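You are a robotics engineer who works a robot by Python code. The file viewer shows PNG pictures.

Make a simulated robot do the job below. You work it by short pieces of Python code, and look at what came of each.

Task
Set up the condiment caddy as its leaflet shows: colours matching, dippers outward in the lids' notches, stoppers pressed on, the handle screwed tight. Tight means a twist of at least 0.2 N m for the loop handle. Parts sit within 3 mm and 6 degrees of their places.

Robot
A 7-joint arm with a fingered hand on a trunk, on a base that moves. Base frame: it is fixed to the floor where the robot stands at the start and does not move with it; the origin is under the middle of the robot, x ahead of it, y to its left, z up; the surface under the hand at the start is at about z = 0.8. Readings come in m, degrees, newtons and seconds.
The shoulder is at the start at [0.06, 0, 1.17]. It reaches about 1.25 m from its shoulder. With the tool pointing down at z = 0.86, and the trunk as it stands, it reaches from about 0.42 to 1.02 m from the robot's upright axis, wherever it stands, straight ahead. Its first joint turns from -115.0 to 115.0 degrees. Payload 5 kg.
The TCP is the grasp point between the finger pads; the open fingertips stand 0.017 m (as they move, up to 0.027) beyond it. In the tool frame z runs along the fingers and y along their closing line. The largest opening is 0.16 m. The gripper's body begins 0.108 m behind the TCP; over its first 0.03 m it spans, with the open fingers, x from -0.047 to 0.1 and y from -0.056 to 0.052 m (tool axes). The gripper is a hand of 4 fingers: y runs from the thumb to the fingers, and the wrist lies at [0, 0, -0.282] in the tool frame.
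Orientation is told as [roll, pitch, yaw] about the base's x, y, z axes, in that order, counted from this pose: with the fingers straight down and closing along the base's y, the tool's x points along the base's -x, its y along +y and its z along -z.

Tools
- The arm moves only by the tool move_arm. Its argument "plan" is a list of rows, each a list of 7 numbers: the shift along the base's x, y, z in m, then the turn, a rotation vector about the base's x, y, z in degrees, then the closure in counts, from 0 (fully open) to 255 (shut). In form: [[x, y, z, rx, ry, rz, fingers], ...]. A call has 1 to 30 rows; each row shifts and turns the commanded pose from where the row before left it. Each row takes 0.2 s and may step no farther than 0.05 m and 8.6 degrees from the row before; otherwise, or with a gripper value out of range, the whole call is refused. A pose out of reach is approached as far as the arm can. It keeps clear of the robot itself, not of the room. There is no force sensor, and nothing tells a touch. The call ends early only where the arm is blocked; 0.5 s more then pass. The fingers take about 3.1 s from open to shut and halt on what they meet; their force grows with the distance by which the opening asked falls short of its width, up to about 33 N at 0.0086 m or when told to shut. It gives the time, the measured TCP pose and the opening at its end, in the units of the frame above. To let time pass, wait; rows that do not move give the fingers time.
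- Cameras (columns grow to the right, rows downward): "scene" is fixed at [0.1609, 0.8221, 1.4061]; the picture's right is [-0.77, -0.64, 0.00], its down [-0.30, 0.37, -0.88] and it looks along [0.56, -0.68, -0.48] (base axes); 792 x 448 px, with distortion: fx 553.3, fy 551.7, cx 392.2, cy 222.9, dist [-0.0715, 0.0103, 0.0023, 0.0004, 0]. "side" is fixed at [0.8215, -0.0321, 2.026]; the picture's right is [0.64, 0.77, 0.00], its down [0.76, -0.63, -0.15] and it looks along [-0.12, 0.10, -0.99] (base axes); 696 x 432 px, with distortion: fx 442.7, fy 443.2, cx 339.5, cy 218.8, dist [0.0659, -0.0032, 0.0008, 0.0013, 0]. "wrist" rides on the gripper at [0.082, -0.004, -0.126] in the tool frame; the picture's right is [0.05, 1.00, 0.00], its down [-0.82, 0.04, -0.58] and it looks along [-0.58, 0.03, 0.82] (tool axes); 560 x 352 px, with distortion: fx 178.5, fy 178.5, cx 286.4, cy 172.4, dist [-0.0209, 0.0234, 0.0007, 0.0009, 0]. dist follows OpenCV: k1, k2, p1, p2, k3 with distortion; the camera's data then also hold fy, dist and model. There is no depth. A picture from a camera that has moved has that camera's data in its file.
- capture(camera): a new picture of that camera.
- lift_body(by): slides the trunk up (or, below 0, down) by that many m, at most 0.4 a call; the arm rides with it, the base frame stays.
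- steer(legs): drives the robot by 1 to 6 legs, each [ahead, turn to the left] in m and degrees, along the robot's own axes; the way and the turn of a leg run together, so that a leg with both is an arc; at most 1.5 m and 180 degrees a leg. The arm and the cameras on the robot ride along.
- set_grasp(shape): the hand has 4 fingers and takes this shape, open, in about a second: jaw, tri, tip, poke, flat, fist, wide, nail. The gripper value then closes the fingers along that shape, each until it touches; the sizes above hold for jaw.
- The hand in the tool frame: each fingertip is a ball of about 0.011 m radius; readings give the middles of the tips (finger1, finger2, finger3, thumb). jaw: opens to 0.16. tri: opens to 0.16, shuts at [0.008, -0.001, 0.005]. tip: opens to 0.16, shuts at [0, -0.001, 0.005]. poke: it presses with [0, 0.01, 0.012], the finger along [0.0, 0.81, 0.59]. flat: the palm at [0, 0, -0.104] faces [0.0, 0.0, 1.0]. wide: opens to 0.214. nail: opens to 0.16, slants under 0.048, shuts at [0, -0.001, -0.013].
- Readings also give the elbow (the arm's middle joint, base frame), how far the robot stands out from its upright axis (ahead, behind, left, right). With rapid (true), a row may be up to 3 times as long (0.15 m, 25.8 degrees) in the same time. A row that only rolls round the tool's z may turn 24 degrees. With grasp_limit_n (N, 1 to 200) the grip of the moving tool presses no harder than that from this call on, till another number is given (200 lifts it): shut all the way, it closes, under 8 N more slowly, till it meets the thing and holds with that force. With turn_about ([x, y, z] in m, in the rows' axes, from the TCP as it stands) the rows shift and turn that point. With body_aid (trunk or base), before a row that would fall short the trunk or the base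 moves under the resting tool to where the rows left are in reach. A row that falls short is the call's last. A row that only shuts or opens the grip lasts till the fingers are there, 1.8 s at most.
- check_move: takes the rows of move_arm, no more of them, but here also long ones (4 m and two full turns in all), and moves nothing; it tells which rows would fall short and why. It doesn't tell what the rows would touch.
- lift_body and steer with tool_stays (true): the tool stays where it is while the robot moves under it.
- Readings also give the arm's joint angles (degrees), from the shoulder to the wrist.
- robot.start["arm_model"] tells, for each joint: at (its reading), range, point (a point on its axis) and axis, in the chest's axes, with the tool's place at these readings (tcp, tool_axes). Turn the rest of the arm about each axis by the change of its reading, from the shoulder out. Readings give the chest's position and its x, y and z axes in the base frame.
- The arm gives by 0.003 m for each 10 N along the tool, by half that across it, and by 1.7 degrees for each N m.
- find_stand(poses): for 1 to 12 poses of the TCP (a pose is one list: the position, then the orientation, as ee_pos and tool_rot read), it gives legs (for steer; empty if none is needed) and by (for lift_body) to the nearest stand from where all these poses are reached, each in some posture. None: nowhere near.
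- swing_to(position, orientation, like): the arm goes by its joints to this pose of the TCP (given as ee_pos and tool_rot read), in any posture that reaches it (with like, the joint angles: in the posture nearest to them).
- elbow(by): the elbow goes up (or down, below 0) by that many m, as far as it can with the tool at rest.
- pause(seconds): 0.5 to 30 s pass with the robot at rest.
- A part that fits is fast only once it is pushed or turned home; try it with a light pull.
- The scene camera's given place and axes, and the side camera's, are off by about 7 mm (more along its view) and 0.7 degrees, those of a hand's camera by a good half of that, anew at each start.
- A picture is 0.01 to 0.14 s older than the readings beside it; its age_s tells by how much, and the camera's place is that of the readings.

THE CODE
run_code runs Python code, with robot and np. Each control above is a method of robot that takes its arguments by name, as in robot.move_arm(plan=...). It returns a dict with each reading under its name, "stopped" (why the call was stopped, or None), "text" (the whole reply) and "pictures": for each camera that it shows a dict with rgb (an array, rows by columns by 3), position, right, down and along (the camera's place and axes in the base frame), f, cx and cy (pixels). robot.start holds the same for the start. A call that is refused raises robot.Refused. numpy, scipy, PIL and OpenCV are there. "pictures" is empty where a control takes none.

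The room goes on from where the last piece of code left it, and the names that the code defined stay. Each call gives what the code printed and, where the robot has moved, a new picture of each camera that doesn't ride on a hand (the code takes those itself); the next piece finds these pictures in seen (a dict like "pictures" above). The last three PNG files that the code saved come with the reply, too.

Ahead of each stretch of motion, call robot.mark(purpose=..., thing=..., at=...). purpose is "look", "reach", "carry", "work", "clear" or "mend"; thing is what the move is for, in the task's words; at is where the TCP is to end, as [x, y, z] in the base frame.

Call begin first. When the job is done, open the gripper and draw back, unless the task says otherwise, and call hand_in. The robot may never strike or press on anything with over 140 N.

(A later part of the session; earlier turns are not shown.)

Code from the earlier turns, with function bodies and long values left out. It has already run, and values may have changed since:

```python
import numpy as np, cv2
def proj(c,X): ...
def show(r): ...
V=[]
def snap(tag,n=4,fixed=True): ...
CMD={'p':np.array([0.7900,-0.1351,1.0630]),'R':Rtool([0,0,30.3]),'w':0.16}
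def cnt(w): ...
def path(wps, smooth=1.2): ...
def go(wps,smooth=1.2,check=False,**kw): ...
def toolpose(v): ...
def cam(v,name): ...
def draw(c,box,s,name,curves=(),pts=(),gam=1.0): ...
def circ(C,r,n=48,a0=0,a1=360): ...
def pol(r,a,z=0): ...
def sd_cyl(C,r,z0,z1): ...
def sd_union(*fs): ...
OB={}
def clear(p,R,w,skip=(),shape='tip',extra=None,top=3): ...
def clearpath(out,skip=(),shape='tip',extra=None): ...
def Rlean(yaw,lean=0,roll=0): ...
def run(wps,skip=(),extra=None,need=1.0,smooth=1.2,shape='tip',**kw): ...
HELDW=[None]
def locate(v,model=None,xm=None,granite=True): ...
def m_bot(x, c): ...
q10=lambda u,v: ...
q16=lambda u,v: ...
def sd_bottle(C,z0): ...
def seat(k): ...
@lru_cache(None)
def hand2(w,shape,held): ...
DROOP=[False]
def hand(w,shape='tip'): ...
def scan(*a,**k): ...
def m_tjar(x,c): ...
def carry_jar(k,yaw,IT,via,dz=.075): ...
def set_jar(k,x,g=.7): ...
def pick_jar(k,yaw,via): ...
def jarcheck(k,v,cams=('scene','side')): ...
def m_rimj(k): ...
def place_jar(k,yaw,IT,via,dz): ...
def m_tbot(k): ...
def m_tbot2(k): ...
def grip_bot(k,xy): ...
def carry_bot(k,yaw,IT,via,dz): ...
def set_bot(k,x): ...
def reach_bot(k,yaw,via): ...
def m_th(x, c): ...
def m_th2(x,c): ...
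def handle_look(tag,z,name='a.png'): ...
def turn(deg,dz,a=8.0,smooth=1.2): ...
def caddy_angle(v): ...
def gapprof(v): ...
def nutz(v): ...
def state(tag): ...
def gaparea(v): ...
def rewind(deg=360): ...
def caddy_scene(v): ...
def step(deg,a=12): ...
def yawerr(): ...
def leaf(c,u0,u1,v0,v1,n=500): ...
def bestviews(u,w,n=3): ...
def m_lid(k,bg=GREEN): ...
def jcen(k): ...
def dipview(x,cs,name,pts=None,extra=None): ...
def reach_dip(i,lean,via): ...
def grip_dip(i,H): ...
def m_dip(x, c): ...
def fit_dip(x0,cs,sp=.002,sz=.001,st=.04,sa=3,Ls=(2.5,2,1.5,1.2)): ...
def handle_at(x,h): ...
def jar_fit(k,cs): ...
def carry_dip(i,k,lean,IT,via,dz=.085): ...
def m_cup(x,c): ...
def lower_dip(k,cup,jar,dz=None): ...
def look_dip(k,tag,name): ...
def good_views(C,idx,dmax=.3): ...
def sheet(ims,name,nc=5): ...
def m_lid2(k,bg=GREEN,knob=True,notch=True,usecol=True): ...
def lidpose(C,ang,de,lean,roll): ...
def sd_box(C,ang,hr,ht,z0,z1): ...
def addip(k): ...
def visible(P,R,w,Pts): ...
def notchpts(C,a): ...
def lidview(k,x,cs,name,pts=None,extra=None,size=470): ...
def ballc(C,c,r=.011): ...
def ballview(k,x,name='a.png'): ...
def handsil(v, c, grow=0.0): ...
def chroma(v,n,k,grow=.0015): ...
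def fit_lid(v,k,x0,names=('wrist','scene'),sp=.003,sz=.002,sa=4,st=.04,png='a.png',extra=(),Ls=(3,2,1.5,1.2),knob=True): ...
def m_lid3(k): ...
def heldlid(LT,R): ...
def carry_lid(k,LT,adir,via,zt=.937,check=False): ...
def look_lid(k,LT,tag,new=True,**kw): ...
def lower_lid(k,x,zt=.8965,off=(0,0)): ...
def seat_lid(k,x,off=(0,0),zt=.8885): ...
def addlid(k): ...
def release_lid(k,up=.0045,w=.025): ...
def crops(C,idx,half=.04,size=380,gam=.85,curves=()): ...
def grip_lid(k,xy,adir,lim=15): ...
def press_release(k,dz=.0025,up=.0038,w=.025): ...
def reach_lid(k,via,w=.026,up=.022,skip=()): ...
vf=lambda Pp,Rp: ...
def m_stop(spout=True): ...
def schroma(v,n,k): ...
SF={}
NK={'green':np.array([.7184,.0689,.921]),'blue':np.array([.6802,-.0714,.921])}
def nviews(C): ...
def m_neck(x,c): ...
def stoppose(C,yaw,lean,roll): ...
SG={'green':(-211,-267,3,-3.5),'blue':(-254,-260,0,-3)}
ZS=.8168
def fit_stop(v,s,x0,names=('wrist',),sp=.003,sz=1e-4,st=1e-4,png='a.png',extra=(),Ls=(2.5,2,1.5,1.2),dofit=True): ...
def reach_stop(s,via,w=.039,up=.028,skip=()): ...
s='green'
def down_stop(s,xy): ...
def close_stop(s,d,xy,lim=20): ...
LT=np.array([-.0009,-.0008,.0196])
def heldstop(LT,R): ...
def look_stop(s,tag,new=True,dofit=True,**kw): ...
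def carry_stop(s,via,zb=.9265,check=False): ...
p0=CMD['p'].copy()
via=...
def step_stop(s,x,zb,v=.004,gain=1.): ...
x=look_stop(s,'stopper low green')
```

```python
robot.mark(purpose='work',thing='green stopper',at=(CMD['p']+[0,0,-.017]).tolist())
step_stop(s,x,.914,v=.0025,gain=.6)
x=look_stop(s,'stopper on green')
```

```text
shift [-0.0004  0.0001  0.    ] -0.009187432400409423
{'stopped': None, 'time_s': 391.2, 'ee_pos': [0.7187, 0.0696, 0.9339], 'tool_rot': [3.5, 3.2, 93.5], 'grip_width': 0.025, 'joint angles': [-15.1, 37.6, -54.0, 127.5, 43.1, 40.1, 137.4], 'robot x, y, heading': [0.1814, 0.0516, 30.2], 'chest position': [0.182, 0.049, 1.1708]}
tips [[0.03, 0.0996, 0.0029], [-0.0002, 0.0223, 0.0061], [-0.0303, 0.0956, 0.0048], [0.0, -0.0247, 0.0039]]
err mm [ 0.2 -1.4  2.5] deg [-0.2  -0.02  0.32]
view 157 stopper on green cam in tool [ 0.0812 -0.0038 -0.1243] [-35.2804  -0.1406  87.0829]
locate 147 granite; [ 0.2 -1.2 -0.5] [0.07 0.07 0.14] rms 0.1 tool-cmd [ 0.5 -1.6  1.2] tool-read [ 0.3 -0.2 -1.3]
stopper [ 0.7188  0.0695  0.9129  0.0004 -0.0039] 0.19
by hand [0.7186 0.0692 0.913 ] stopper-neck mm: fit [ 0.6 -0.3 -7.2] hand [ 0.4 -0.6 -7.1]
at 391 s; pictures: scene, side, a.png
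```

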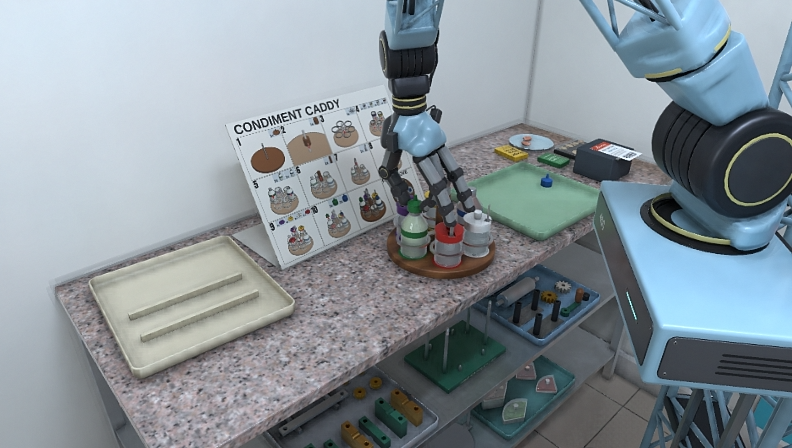

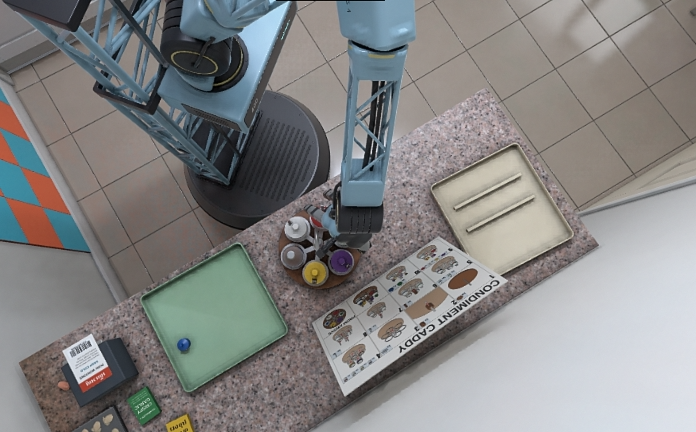

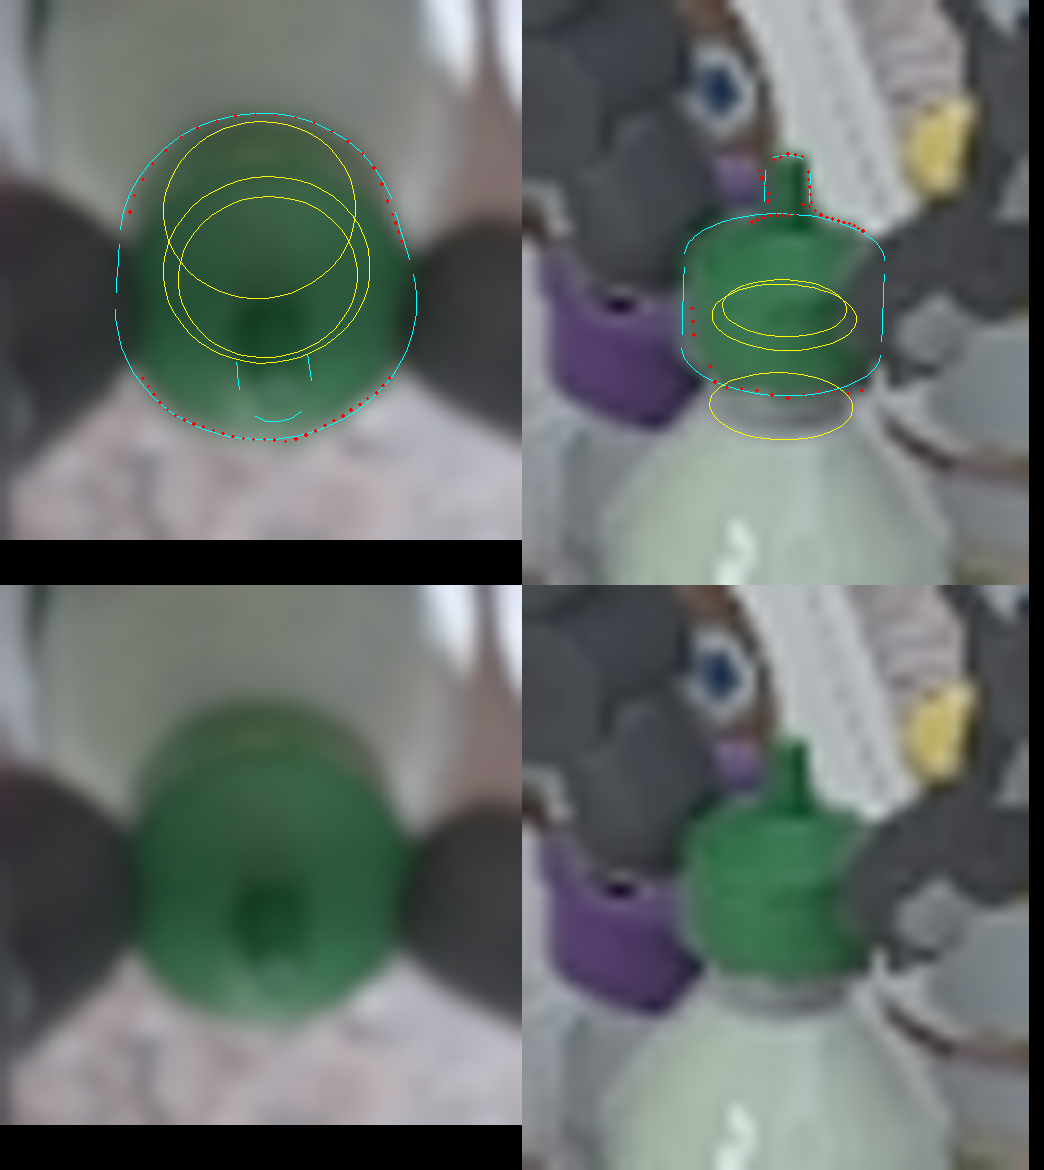

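```python
def push(s,dz,v=.0022):
    go([dict(p=CMD['p']+[0,0,-dz],v=v)])
    x=look_stop(s,'stopper pushed '+s);p,R=toolpose(V[-1]);print('give mm',round((p[2]-CMD['p'][2])*1e3,1),'stopper in tool',R.T@(x[:3]-p));return x
DROOP[0]=True;print(clear(CMD['p']+[0,0,-.01],CMD['R'],.026,['bottle green']));DROOP[0]=False
x=push(s,.007)
```

```text
[(14.2, 'handle', 'idle'), (15.3, 'dip red', 'idle'), (16.7, 'top red', 'idle')]
{'stopped': None, 'time_s': 392.5, 'ee_pos': [0.7188, 0.0704, 0.9297], 'tool_rot': [3.3, 3.0, 93.4], 'grip_width': 0.025, 'joint angles': [-14.5, 37.9, -53.3, 127.6, 43.8, 39.5, 136.8], 'robot x, y, heading': [0.1814, 0.0516, 30.2], 'chest position': [0.1817, 0.049, 1.1709]}
tips [[0.03, 0.0996, 0.0029], [-0.0002, 0.0223, 0.0061], [-0.0303, 0.0956, 0.0048], [0.0003, -0.0243, 0.0034]]
err mm [ 0.3 -0.6  5.3] deg [ 0.01 -0.2   0.23]
view 158 stopper pushed green cam in tool [ 0.0824 -0.0052 -0.1231] [-35.1451   0.0205  86.9083]
locate 147 granite; [-0.8 -0.7  0.2] [0.04 0.01 0.02] rms 0.09 tool-cmd [ 0.5 -1.9  3.3] tool-read [ 0.2 -1.3 -2. ]
stopper [ 0.7187  0.0697  0.9078 -0.0002 -0.0395] 0.2
by hand [0.7187 0.0689 0.9081] stopper-neck mm: fit [  0.5  -0.1 -12.3] hand [  0.5  -0.9 -12. ]
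give mm 3.3 stopper in tool [-0.0017 -0.0008  0.0198]
at 393 s; pictures: scene, side, a.png
```

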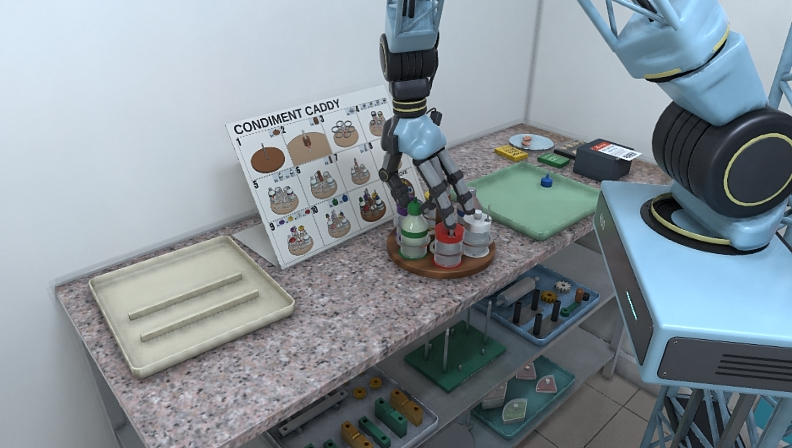

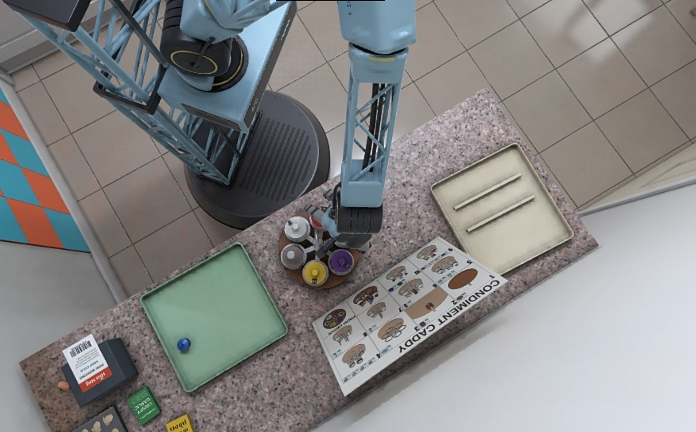

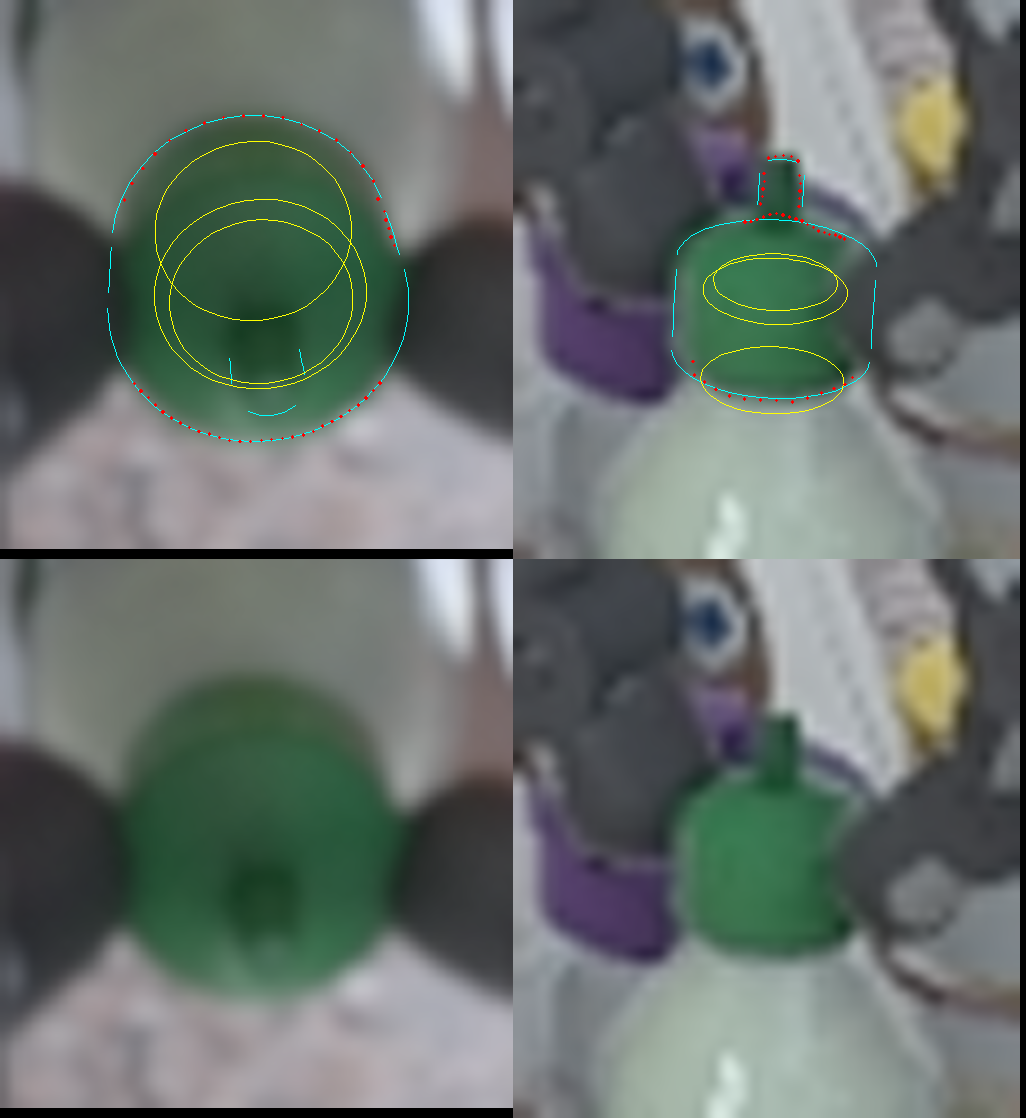

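```python
x=push(s,.004,v=.0015)
```

```text
{'stopped': None, 'time_s': 393.5, 'ee_pos': [0.7187, 0.0701, 0.9288], 'tool_rot': [3.2, 3.0, 93.3], 'grip_width': 0.0252, 'joint angles': [-14.4, 38.0, -53.1, 127.6, 43.9, 39.4, 136.7], 'robot x, y, heading': [0.1814, 0.0516, 30.2], 'chest position': [0.1813, 0.049, 1.171]}
tips [[0.03, 0.0996, 0.0029], [-0.0002, 0.0223, 0.0061], [-0.0303, 0.0956, 0.0048], [0.0003, -0.0243, 0.0034]]
err mm [ 0.2 -0.9  8.4] deg [ 0.01 -0.3   0.13]
view 159 stopper pushed green cam in tool [ 0.0823 -0.0047 -0.1226] [-35.0958  -0.0444  86.8915]
locate 146 granite; [-0.1 -0.3  0.7] [0.07 0.06 0.08] rms 0.09 tool-cmd [ 0.6 -1.9  6.3] tool-read [ 0.5 -1.  -2.1]
stopper [ 0.7186  0.0696  0.9077 -0.0005 -0.0296] 0.29
by hand [0.7189 0.069  0.9071] stopper-neck mm: fit [  0.4  -0.2 -12.4] hand [  0.7  -0.8 -13. ]
give mm 6.3 stopper in tool [-0.0016 -0.0005  0.019 ]
at 393 s; pictures: scene, side, a.png
```

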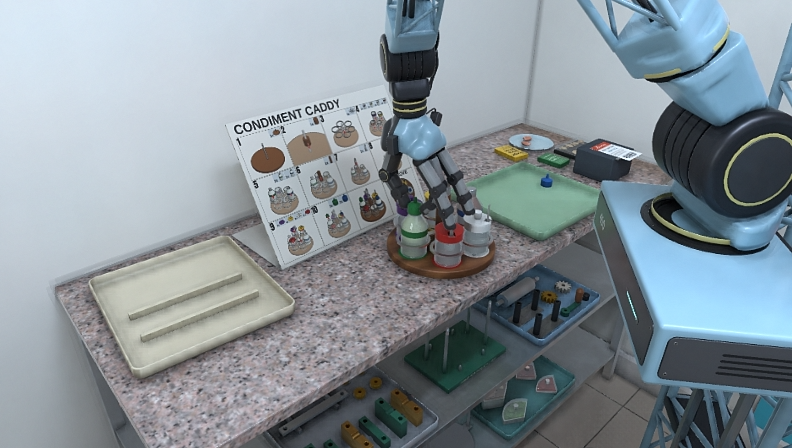

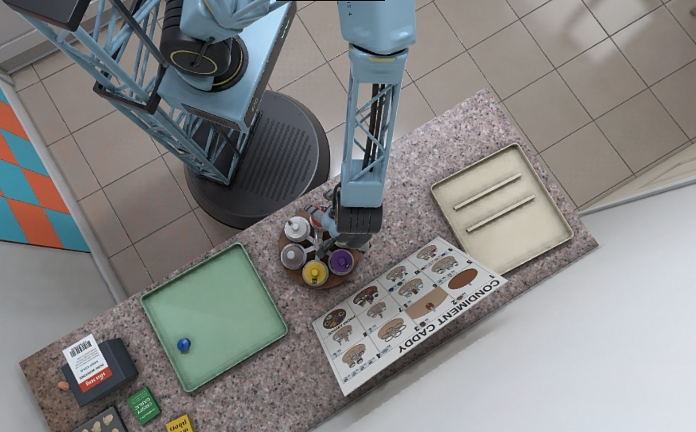

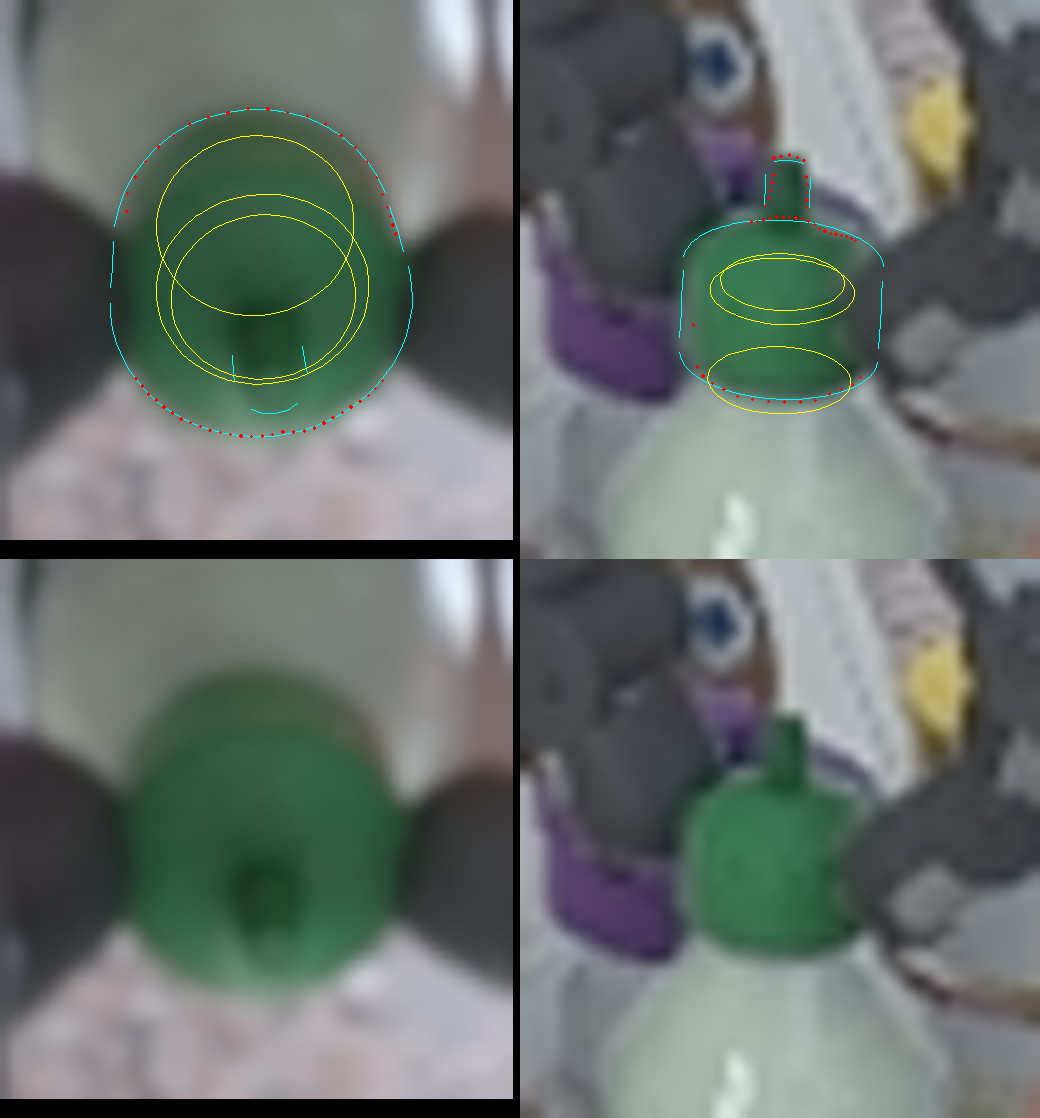

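```python
go([dict(p=CMD['p']+[0,0,-.004],v=.0015)],grasp_limit_n=28)
x=look_stop(s,'stopper pushed 2');p,R=toolpose(V[-1]);print('give mm',round((p[2]-CMD['p'][2])*1e3,1),'stopper in tool',R.T@(x[:3]-p))
uv=proj(cam(V[-1],'scene'),np.array([NK[s]-[0,0,.02]]))[0]
sheet([draw(cam(q,'scene'),[uv[0]-20,uv[1]-28,uv[0]+20,uv[1]+42],11,None,(),(),.8) for q in (V[157],V[158],V[159],V[-1])],'b.png',4)
```

```text
{'stopped': None, 'time_s': 394.3, 'ee_pos': [0.7206, 0.07, 0.9269], 'tool_rot': [3.2, 3.0, 93.3], 'grip_width': 0.0263, 'joint angles': [-14.2, 38.1, -53.0, 127.6, 44.1, 39.3, 136.6], 'robot x, y, heading': [0.1814, 0.0516, 30.2], 'chest position': [0.181, 0.0495, 1.1703]}
tips [[0.0301, 0.0958, 0.004], [0.0007, 0.0215, 0.0053], [-0.0303, 0.0956, 0.0048], [-0.0002, -0.0227, 0.0035]]
err mm [ 2.1 -1.  10.5] deg [ 0.01 -0.3   0.13]
view 160 stopper pushed 2 cam in tool [ 0.0809 -0.0028 -0.1233] [-35.1847  -0.0522  87.0361]
locate 144 granite; [ 0.1 -1.8  0.7] [0.03 0.03 0.22] rms 0.09 tool-cmd [ 0.9 -2.   9.3] tool-read [-1.1 -1.  -1.2]
stopper [ 0.7187  0.0695  0.9076 -0.0013 -0.0262] 0.26
by hand [0.7192 0.0688 0.9061] stopper-neck mm: fit [  0.5  -0.3 -12.5] hand [  1.   -0.9 -14. ]
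give mm 9.3 stopper in tool [-0.0015 -0.0003  0.018 ]
at 394 s; pictures: scene, side, a.png, b.png
```

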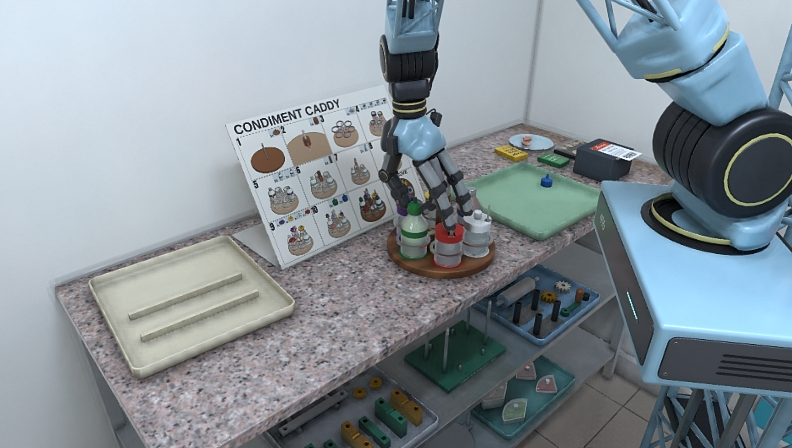

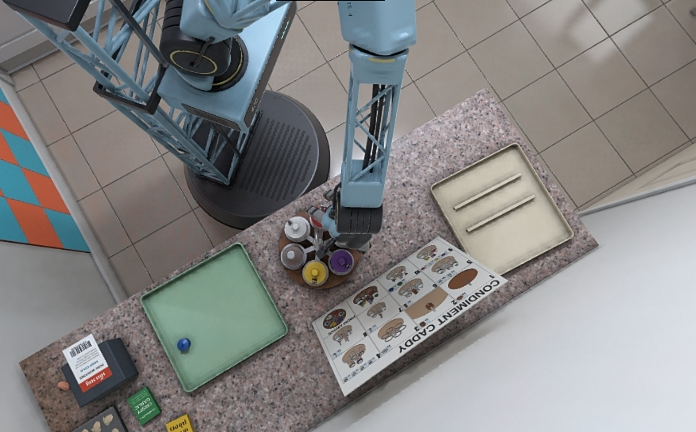

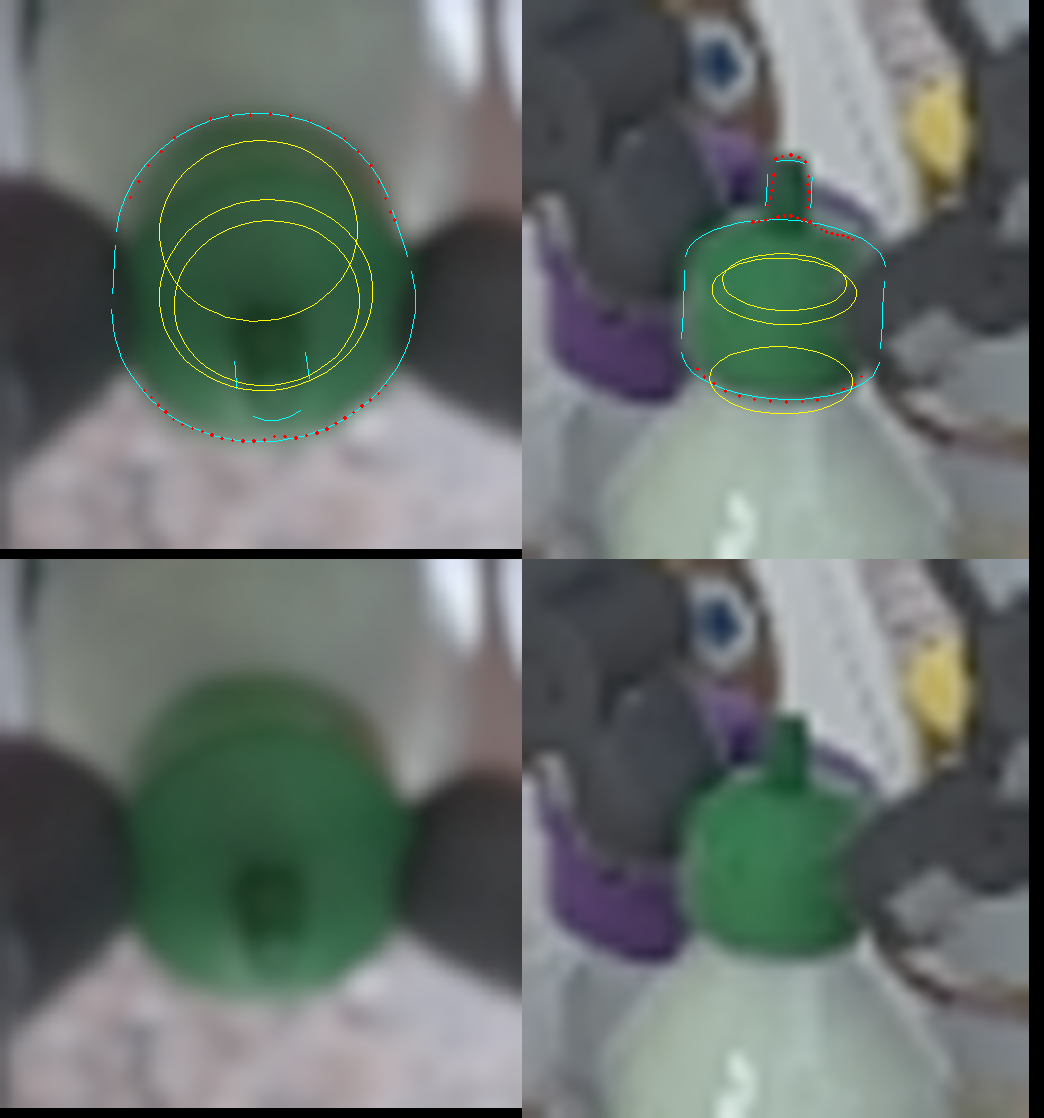

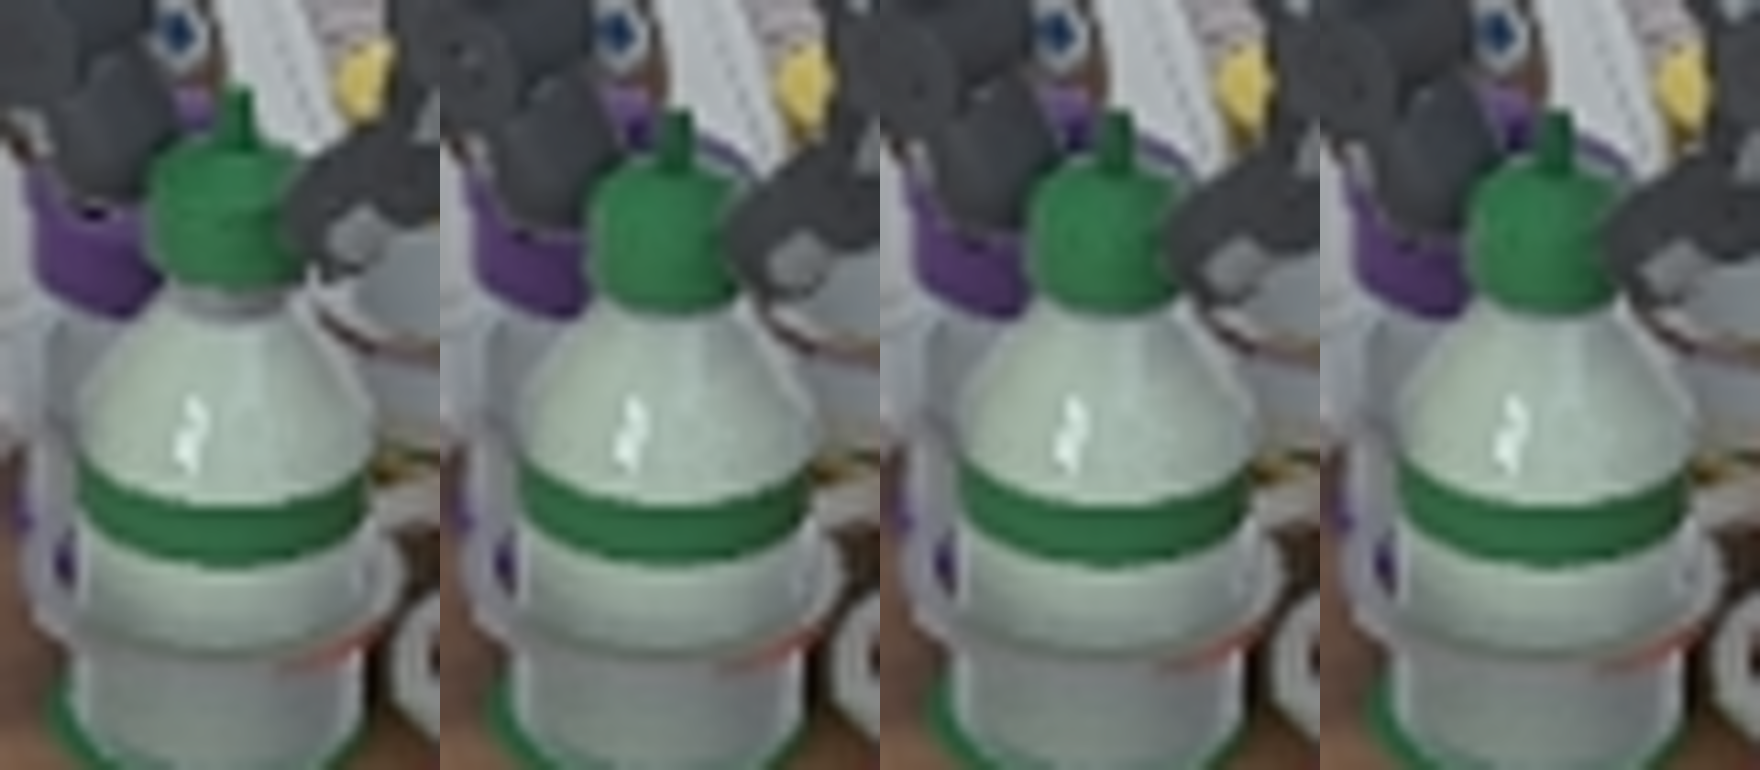

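```python
go([dict(p=CMD['p']+[0,0,.008],v=.004),dict(p=CMD['p']+[0,0,.0122],v=.002)],grasp_limit_n=20)
x=look_stop(s,'stopper pulled');p,R=toolpose(V[-1]);print('give mm',round((p[2]-CMD['p'][2])*1e3,1),'stopper in tool',R.T@(x[:3]-p))
def bandshift(s,va,vb):
    uv=proj(cam(va,'scene'),np.array([[*NK[s][:2],.878]]))[0];u,w=int(uv[0]),int(uv[1])
    A_=cam(va,'scene')['img'].astype(np.float32).mean(2);B_=cam(vb,'scene')['img'].astype(np.float32).mean(2)
    a=A_[w-4:w+10,u-9:u+10];W=np.eye(2,3,dtype=np.float32);W[:,2]=[u-9,w-4]
    cc,W=cv2.findTransformECC(a,B_,W,cv2.MOTION_TRANSLATION,(3,100,1e-6),None,1);return W[:,2]-[u-9,w-4],cc
print('band shift px',bandshift(s,V[157],V[-1]))
sheet([draw(cam(q,'scene'),[uv[0]-20,uv[1]-28,uv[0]+20,uv[1]+50],11,None,(),(),.8) for q in (V[-2],V[-1])],'b.png',4)
```

```text
{'stopped': None, 'time_s': 395.7, 'ee_pos': [0.7177, 0.0696, 0.9322], 'tool_rot': [3.3, 3.0, 93.4], 'grip_width': 0.026, 'joint angles': [-14.9, 37.7, -53.6, 127.6, 43.4, 39.7, 137.1], 'robot x, y, heading': [0.1814, 0.0516, 30.2], 'chest position': [0.1818, 0.0491, 1.1704]}
tips [[0.03, 0.0933, 0.0051], [0.0, 0.0225, 0.0061], [-0.0303, 0.0956, 0.0048], [0.0002, -0.0244, 0.0028]]
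err mm [-0.8 -1.4  3.6] deg [ 0.01 -0.2   0.23]
view 161 stopper pulled cam in tool [ 0.0796 -0.0057 -0.1228] [-35.162    0.0094  86.8813]
locate 146 granite; [-0.3 -2.3  0.2] [0.03 0.07 0.02] rms 0.09 tool-cmd [ 0.1 -1.5  1.1] tool-read [ 0.9 -0.1 -2.4]
stopper [ 0.7181  0.0698  0.9101 -0.0043 -0.012 ] 0.18
by hand [0.7183 0.0693 0.9101] stopper-neck mm: fit [ -0.1  -0.  -10. ] hand [  0.1  -0.5 -10. ]
give mm 1.1 stopper in tool [-0.0013 -0.0007  0.0196]
band shift px (array([ 0.1832, -0.7406]), 0.9877043673767669)
at 396 s; pictures: scene, side, a.png, b.png
```

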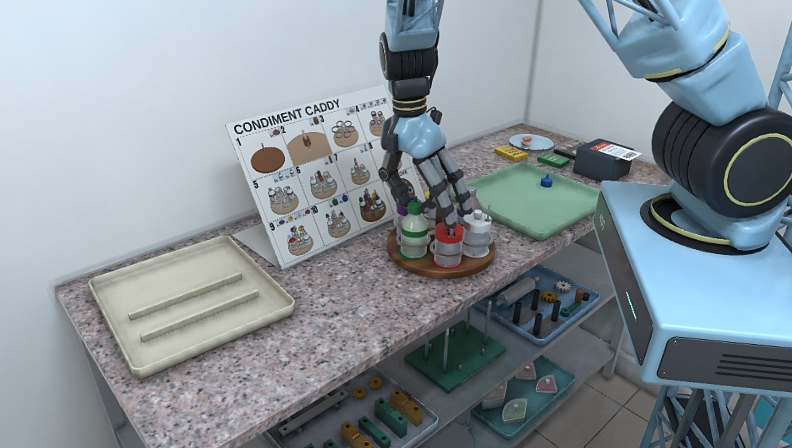

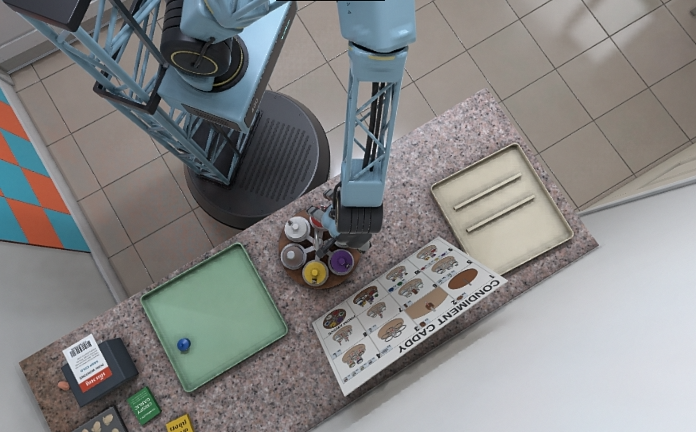

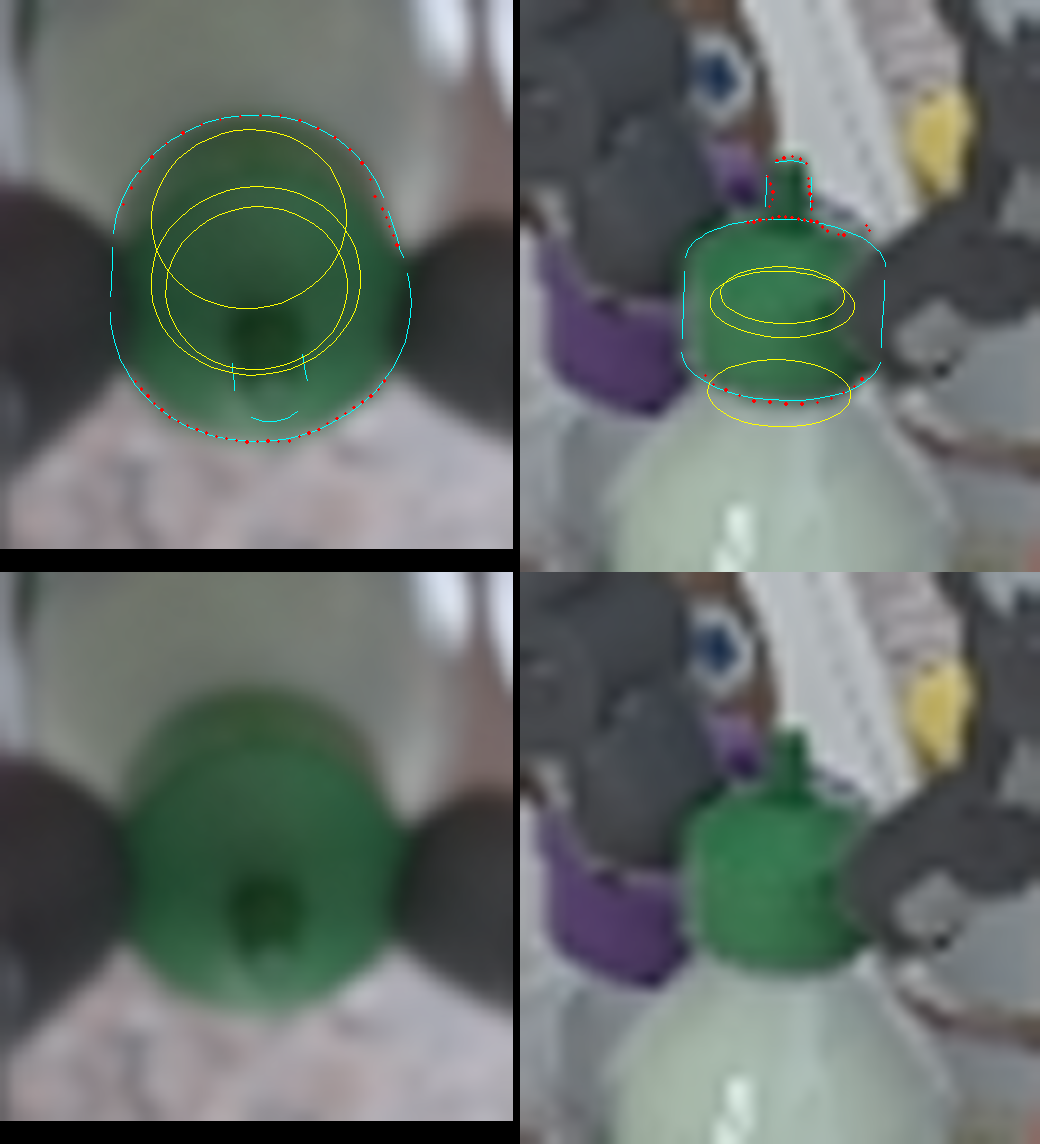

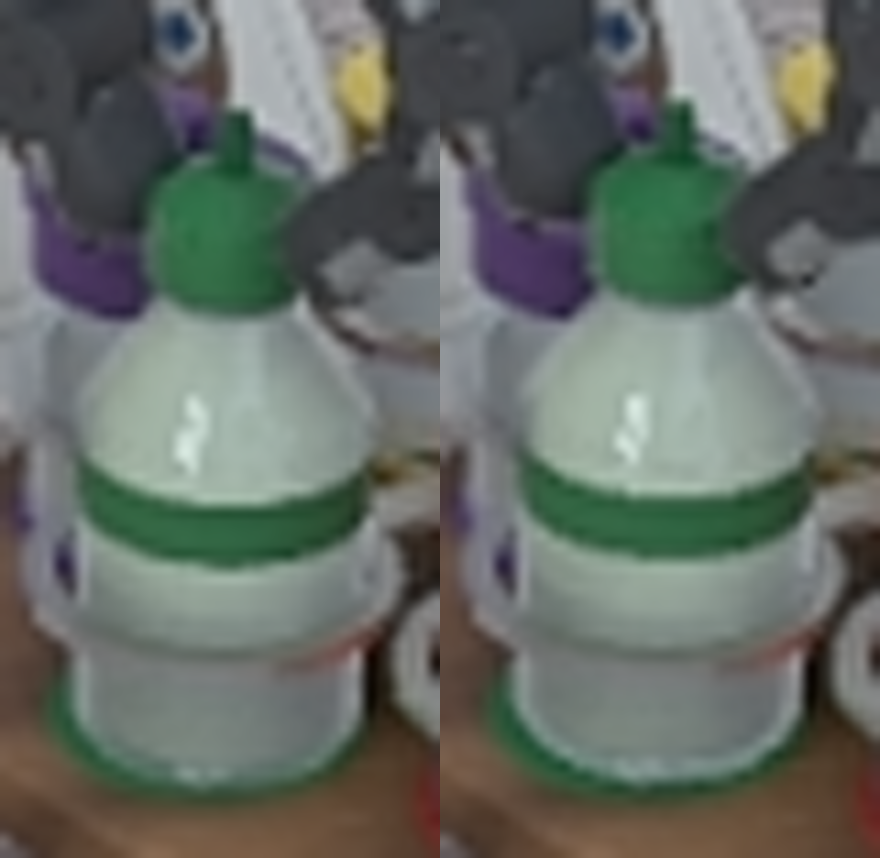

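```python
def release_stop(s,dz):
    go([dict(p=CMD['p']+[0,0,-dz],v=.0015)])
    robot.mark(purpose='clear',thing=s+' stopper',at=(CMD['p']+[0,0,.05]).tolist())
    r=robot.move_arm(plan=[[0,0,0,0,0,0,cnt(.04)]]*3);CMD['w']=.04;show(r);HELDW[0]=None
    OB['top '+s]=sd_union(sd_cyl(NK[s][:2],.0152,.906,.926),sd_cyl(NK[s][:2],.004,.92,.94))
    v=snap('stopper released '+s);locate(v)
    return fit_stop(v,s,[*NK[s][:2],.9078,0,0],names=('wrist','scene'),sp=.002,sz=.002,st=.02)
x=release_stop(s,.0026);print('band shift px',bandshift(s,V[157],V[-1]))
p0=CMD['p'].copy();s='blue'
yw,_,lean,roll=SG[s];Pg,Rg=stoppose([*SF[s][:2],ZS+.0006],yw,lean,roll)
via=[dict(p=p0+[0,0,.001],T=1),dict(p=p0+[0,0,.03],v=.012),dict(p=p0+[.002,.004,.075],v=.03),dict(p=[.72,.0,1.06],R=Rlean(-264,2,-3)),dict(p=[.705,-.13,1.05],R=Rlean(-260,0,-3),w=.039)]
wps=via+[dict(p=Pg+[0,0,.07],R=Rg,w=.039),dict(p=Pg+[0,0,.028],v=.02),dict(p=Pg)]
DROOP[0]=True;out=path(wps);print(len(out),clearpath(out,['stopper blue'],'tip',None));DROOP[0]=False
```

```text
{'stopped': None, 'time_s': 396.5, 'ee_pos': [0.7188, 0.0706, 0.9288], 'tool_rot': [3.3, 3.0, 93.4], 'grip_width': 0.026, 'joint angles': [-14.6, 37.8, -53.4, 127.7, 43.7, 39.5, 136.9], 'robot x, y, heading': [0.1814, 0.0516, 30.2], 'chest position': [0.1817, 0.0492, 1.1706]}
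tips [[0.03, 0.0933, 0.0051], [0.0, 0.0225, 0.0061], [-0.0303, 0.0956, 0.0048], [0.0002, -0.0244, 0.0028]]
err mm [ 0.3 -0.4  2.8] deg [ 0.01 -0.2   0.23]
{'stopped': None, 'time_s': 398.4, 'ee_pos': [0.7184, 0.0702, 0.9285], 'tool_rot': [3.3, 3.0, 93.4], 'grip_width': 0.0409, 'joint angles': [-14.6, 37.9, -53.3, 127.7, 43.7, 39.5, 136.8], 'robot x, y, heading': [0.1814, 0.0516, 30.2], 'chest position': [0.1817, 0.0491, 1.1705]}
tips [[0.0299, 0.1223, -0.012], [0.0001, 0.0311, 0.0063], [-0.0305, 0.1189, -0.0091], [0.0002, -0.0329, 0.0043]]
view 162 stopper released green cam in tool [ 0.0821 -0.0043 -0.125 ] [-35.1307   0.1036  87.0194]
locate 156 granite; [-0.1 -0.9 -0.6] [0.06 0.   0.18] rms 0.09 tool-cmd [-0.1 -2.1  1.6] tool-read [-0.  -1.2 -0.9]
stopper [ 0.7181  0.0701  0.9081  0.0046 -0.0283] 0.2
band shift px (array([0.2003, 0.0126]), 0.9929179550199574)
24 [(1.6, 'floor', 'thumb', 23), (4.5, 'top green', 'mid', 0), (10.5, 'bottle green', 'thumb', 0), (13.4, 'rimR', 'idle', 23), (15.2, 'handle', 'idle', 0)]
at 398 s; pictures: scene, side, a.png
```

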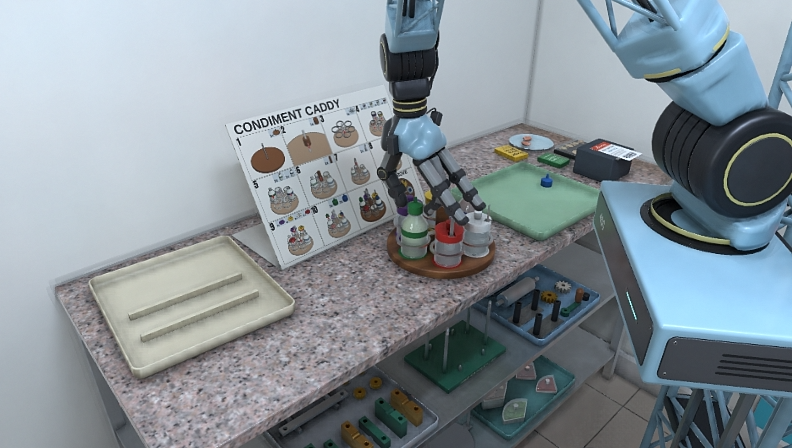

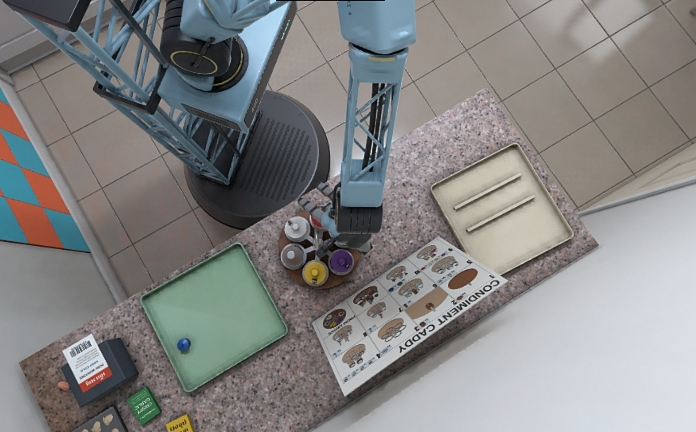

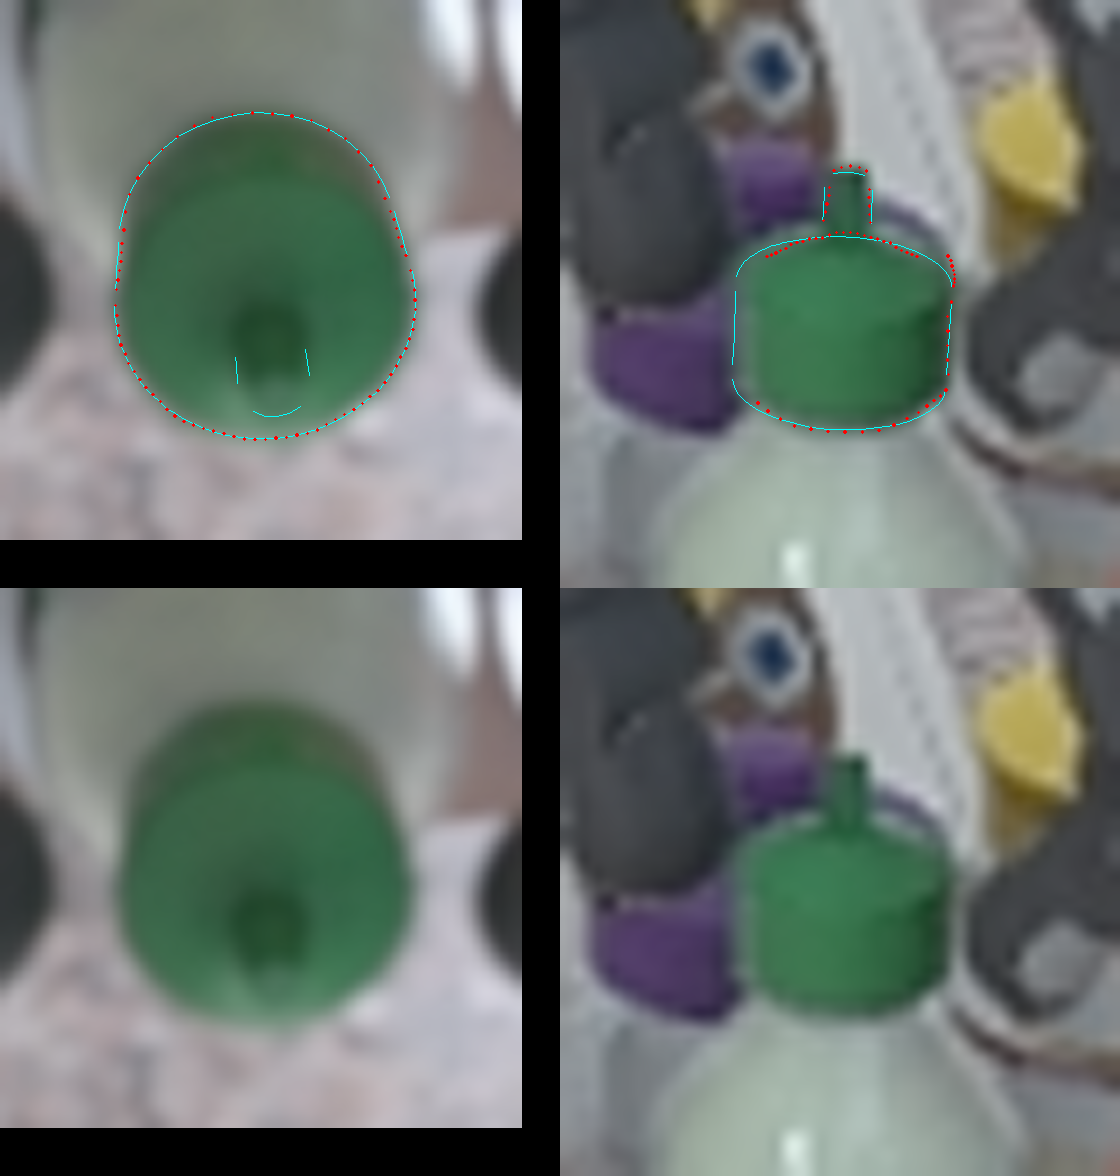

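```python
ZS=.8174;via=via[1:]
x=reach_stop('blue',via)
```

```text
23 rows every row is in reach
fingertips at the last pose, as now bent (base frame): [[0.561, -0.5, 0.843], [0.639, -0.447, 0.821], [0.547, -0.442, 0.841], [0.7, -0.429, 0.82]]
22 rows; clear [(4.5, 'top green', 'mid', 0), (10.5, 'bottle green', 'thumb', 0), (15.7, 'handle', 'idle', 0), (16.9, 'stopper blue', 'thumb', 21), (17.0, 'dip red', 'idle', 0)]
{'stopped': None, 'time_s': 403.4, 'ee_pos': [0.6703, -0.4386, 0.8547], 'tool_rot': [3.0, 0.2, 106.1], 'grip_width': 0.0402, 'joint angles': [50.0, 53.6, -40.9, 100.2, 43.7, 44.6, 82.0], 'robot x, y, heading': [0.1814, 0.0516, 30.2], 'chest position': [0.1818, 0.048, 1.1694]}
tips [[0.0299, 0.125, -0.0157], [-0.0001, 0.0304, 0.0059], [-0.0298, 0.1238, -0.0151], [0.0002, -0.0329, 0.0043]]
err mm [ 1.4 -2.2  4.2] deg [-0.19 -0.06  0.1 ]
view 163 over stopper blue cam in tool [ 0.0811 -0.0041 -0.1234] [-35.2299  -0.0605  87.072 ]
locate 155 granite; [-0.2 -1.6 -0.7] [-0.02 -0.04  0.11] rms 0.13 tool-cmd [ 1.2 -2.8  1.7] tool-read [-0.2 -0.7 -2.5]
before [ 0.6701 -0.4361]
stopper [ 0.6702 -0.4361  0.8029 -0.     -0.    ] 0.17
at 403 s; pictures: scene, side, a.png
```

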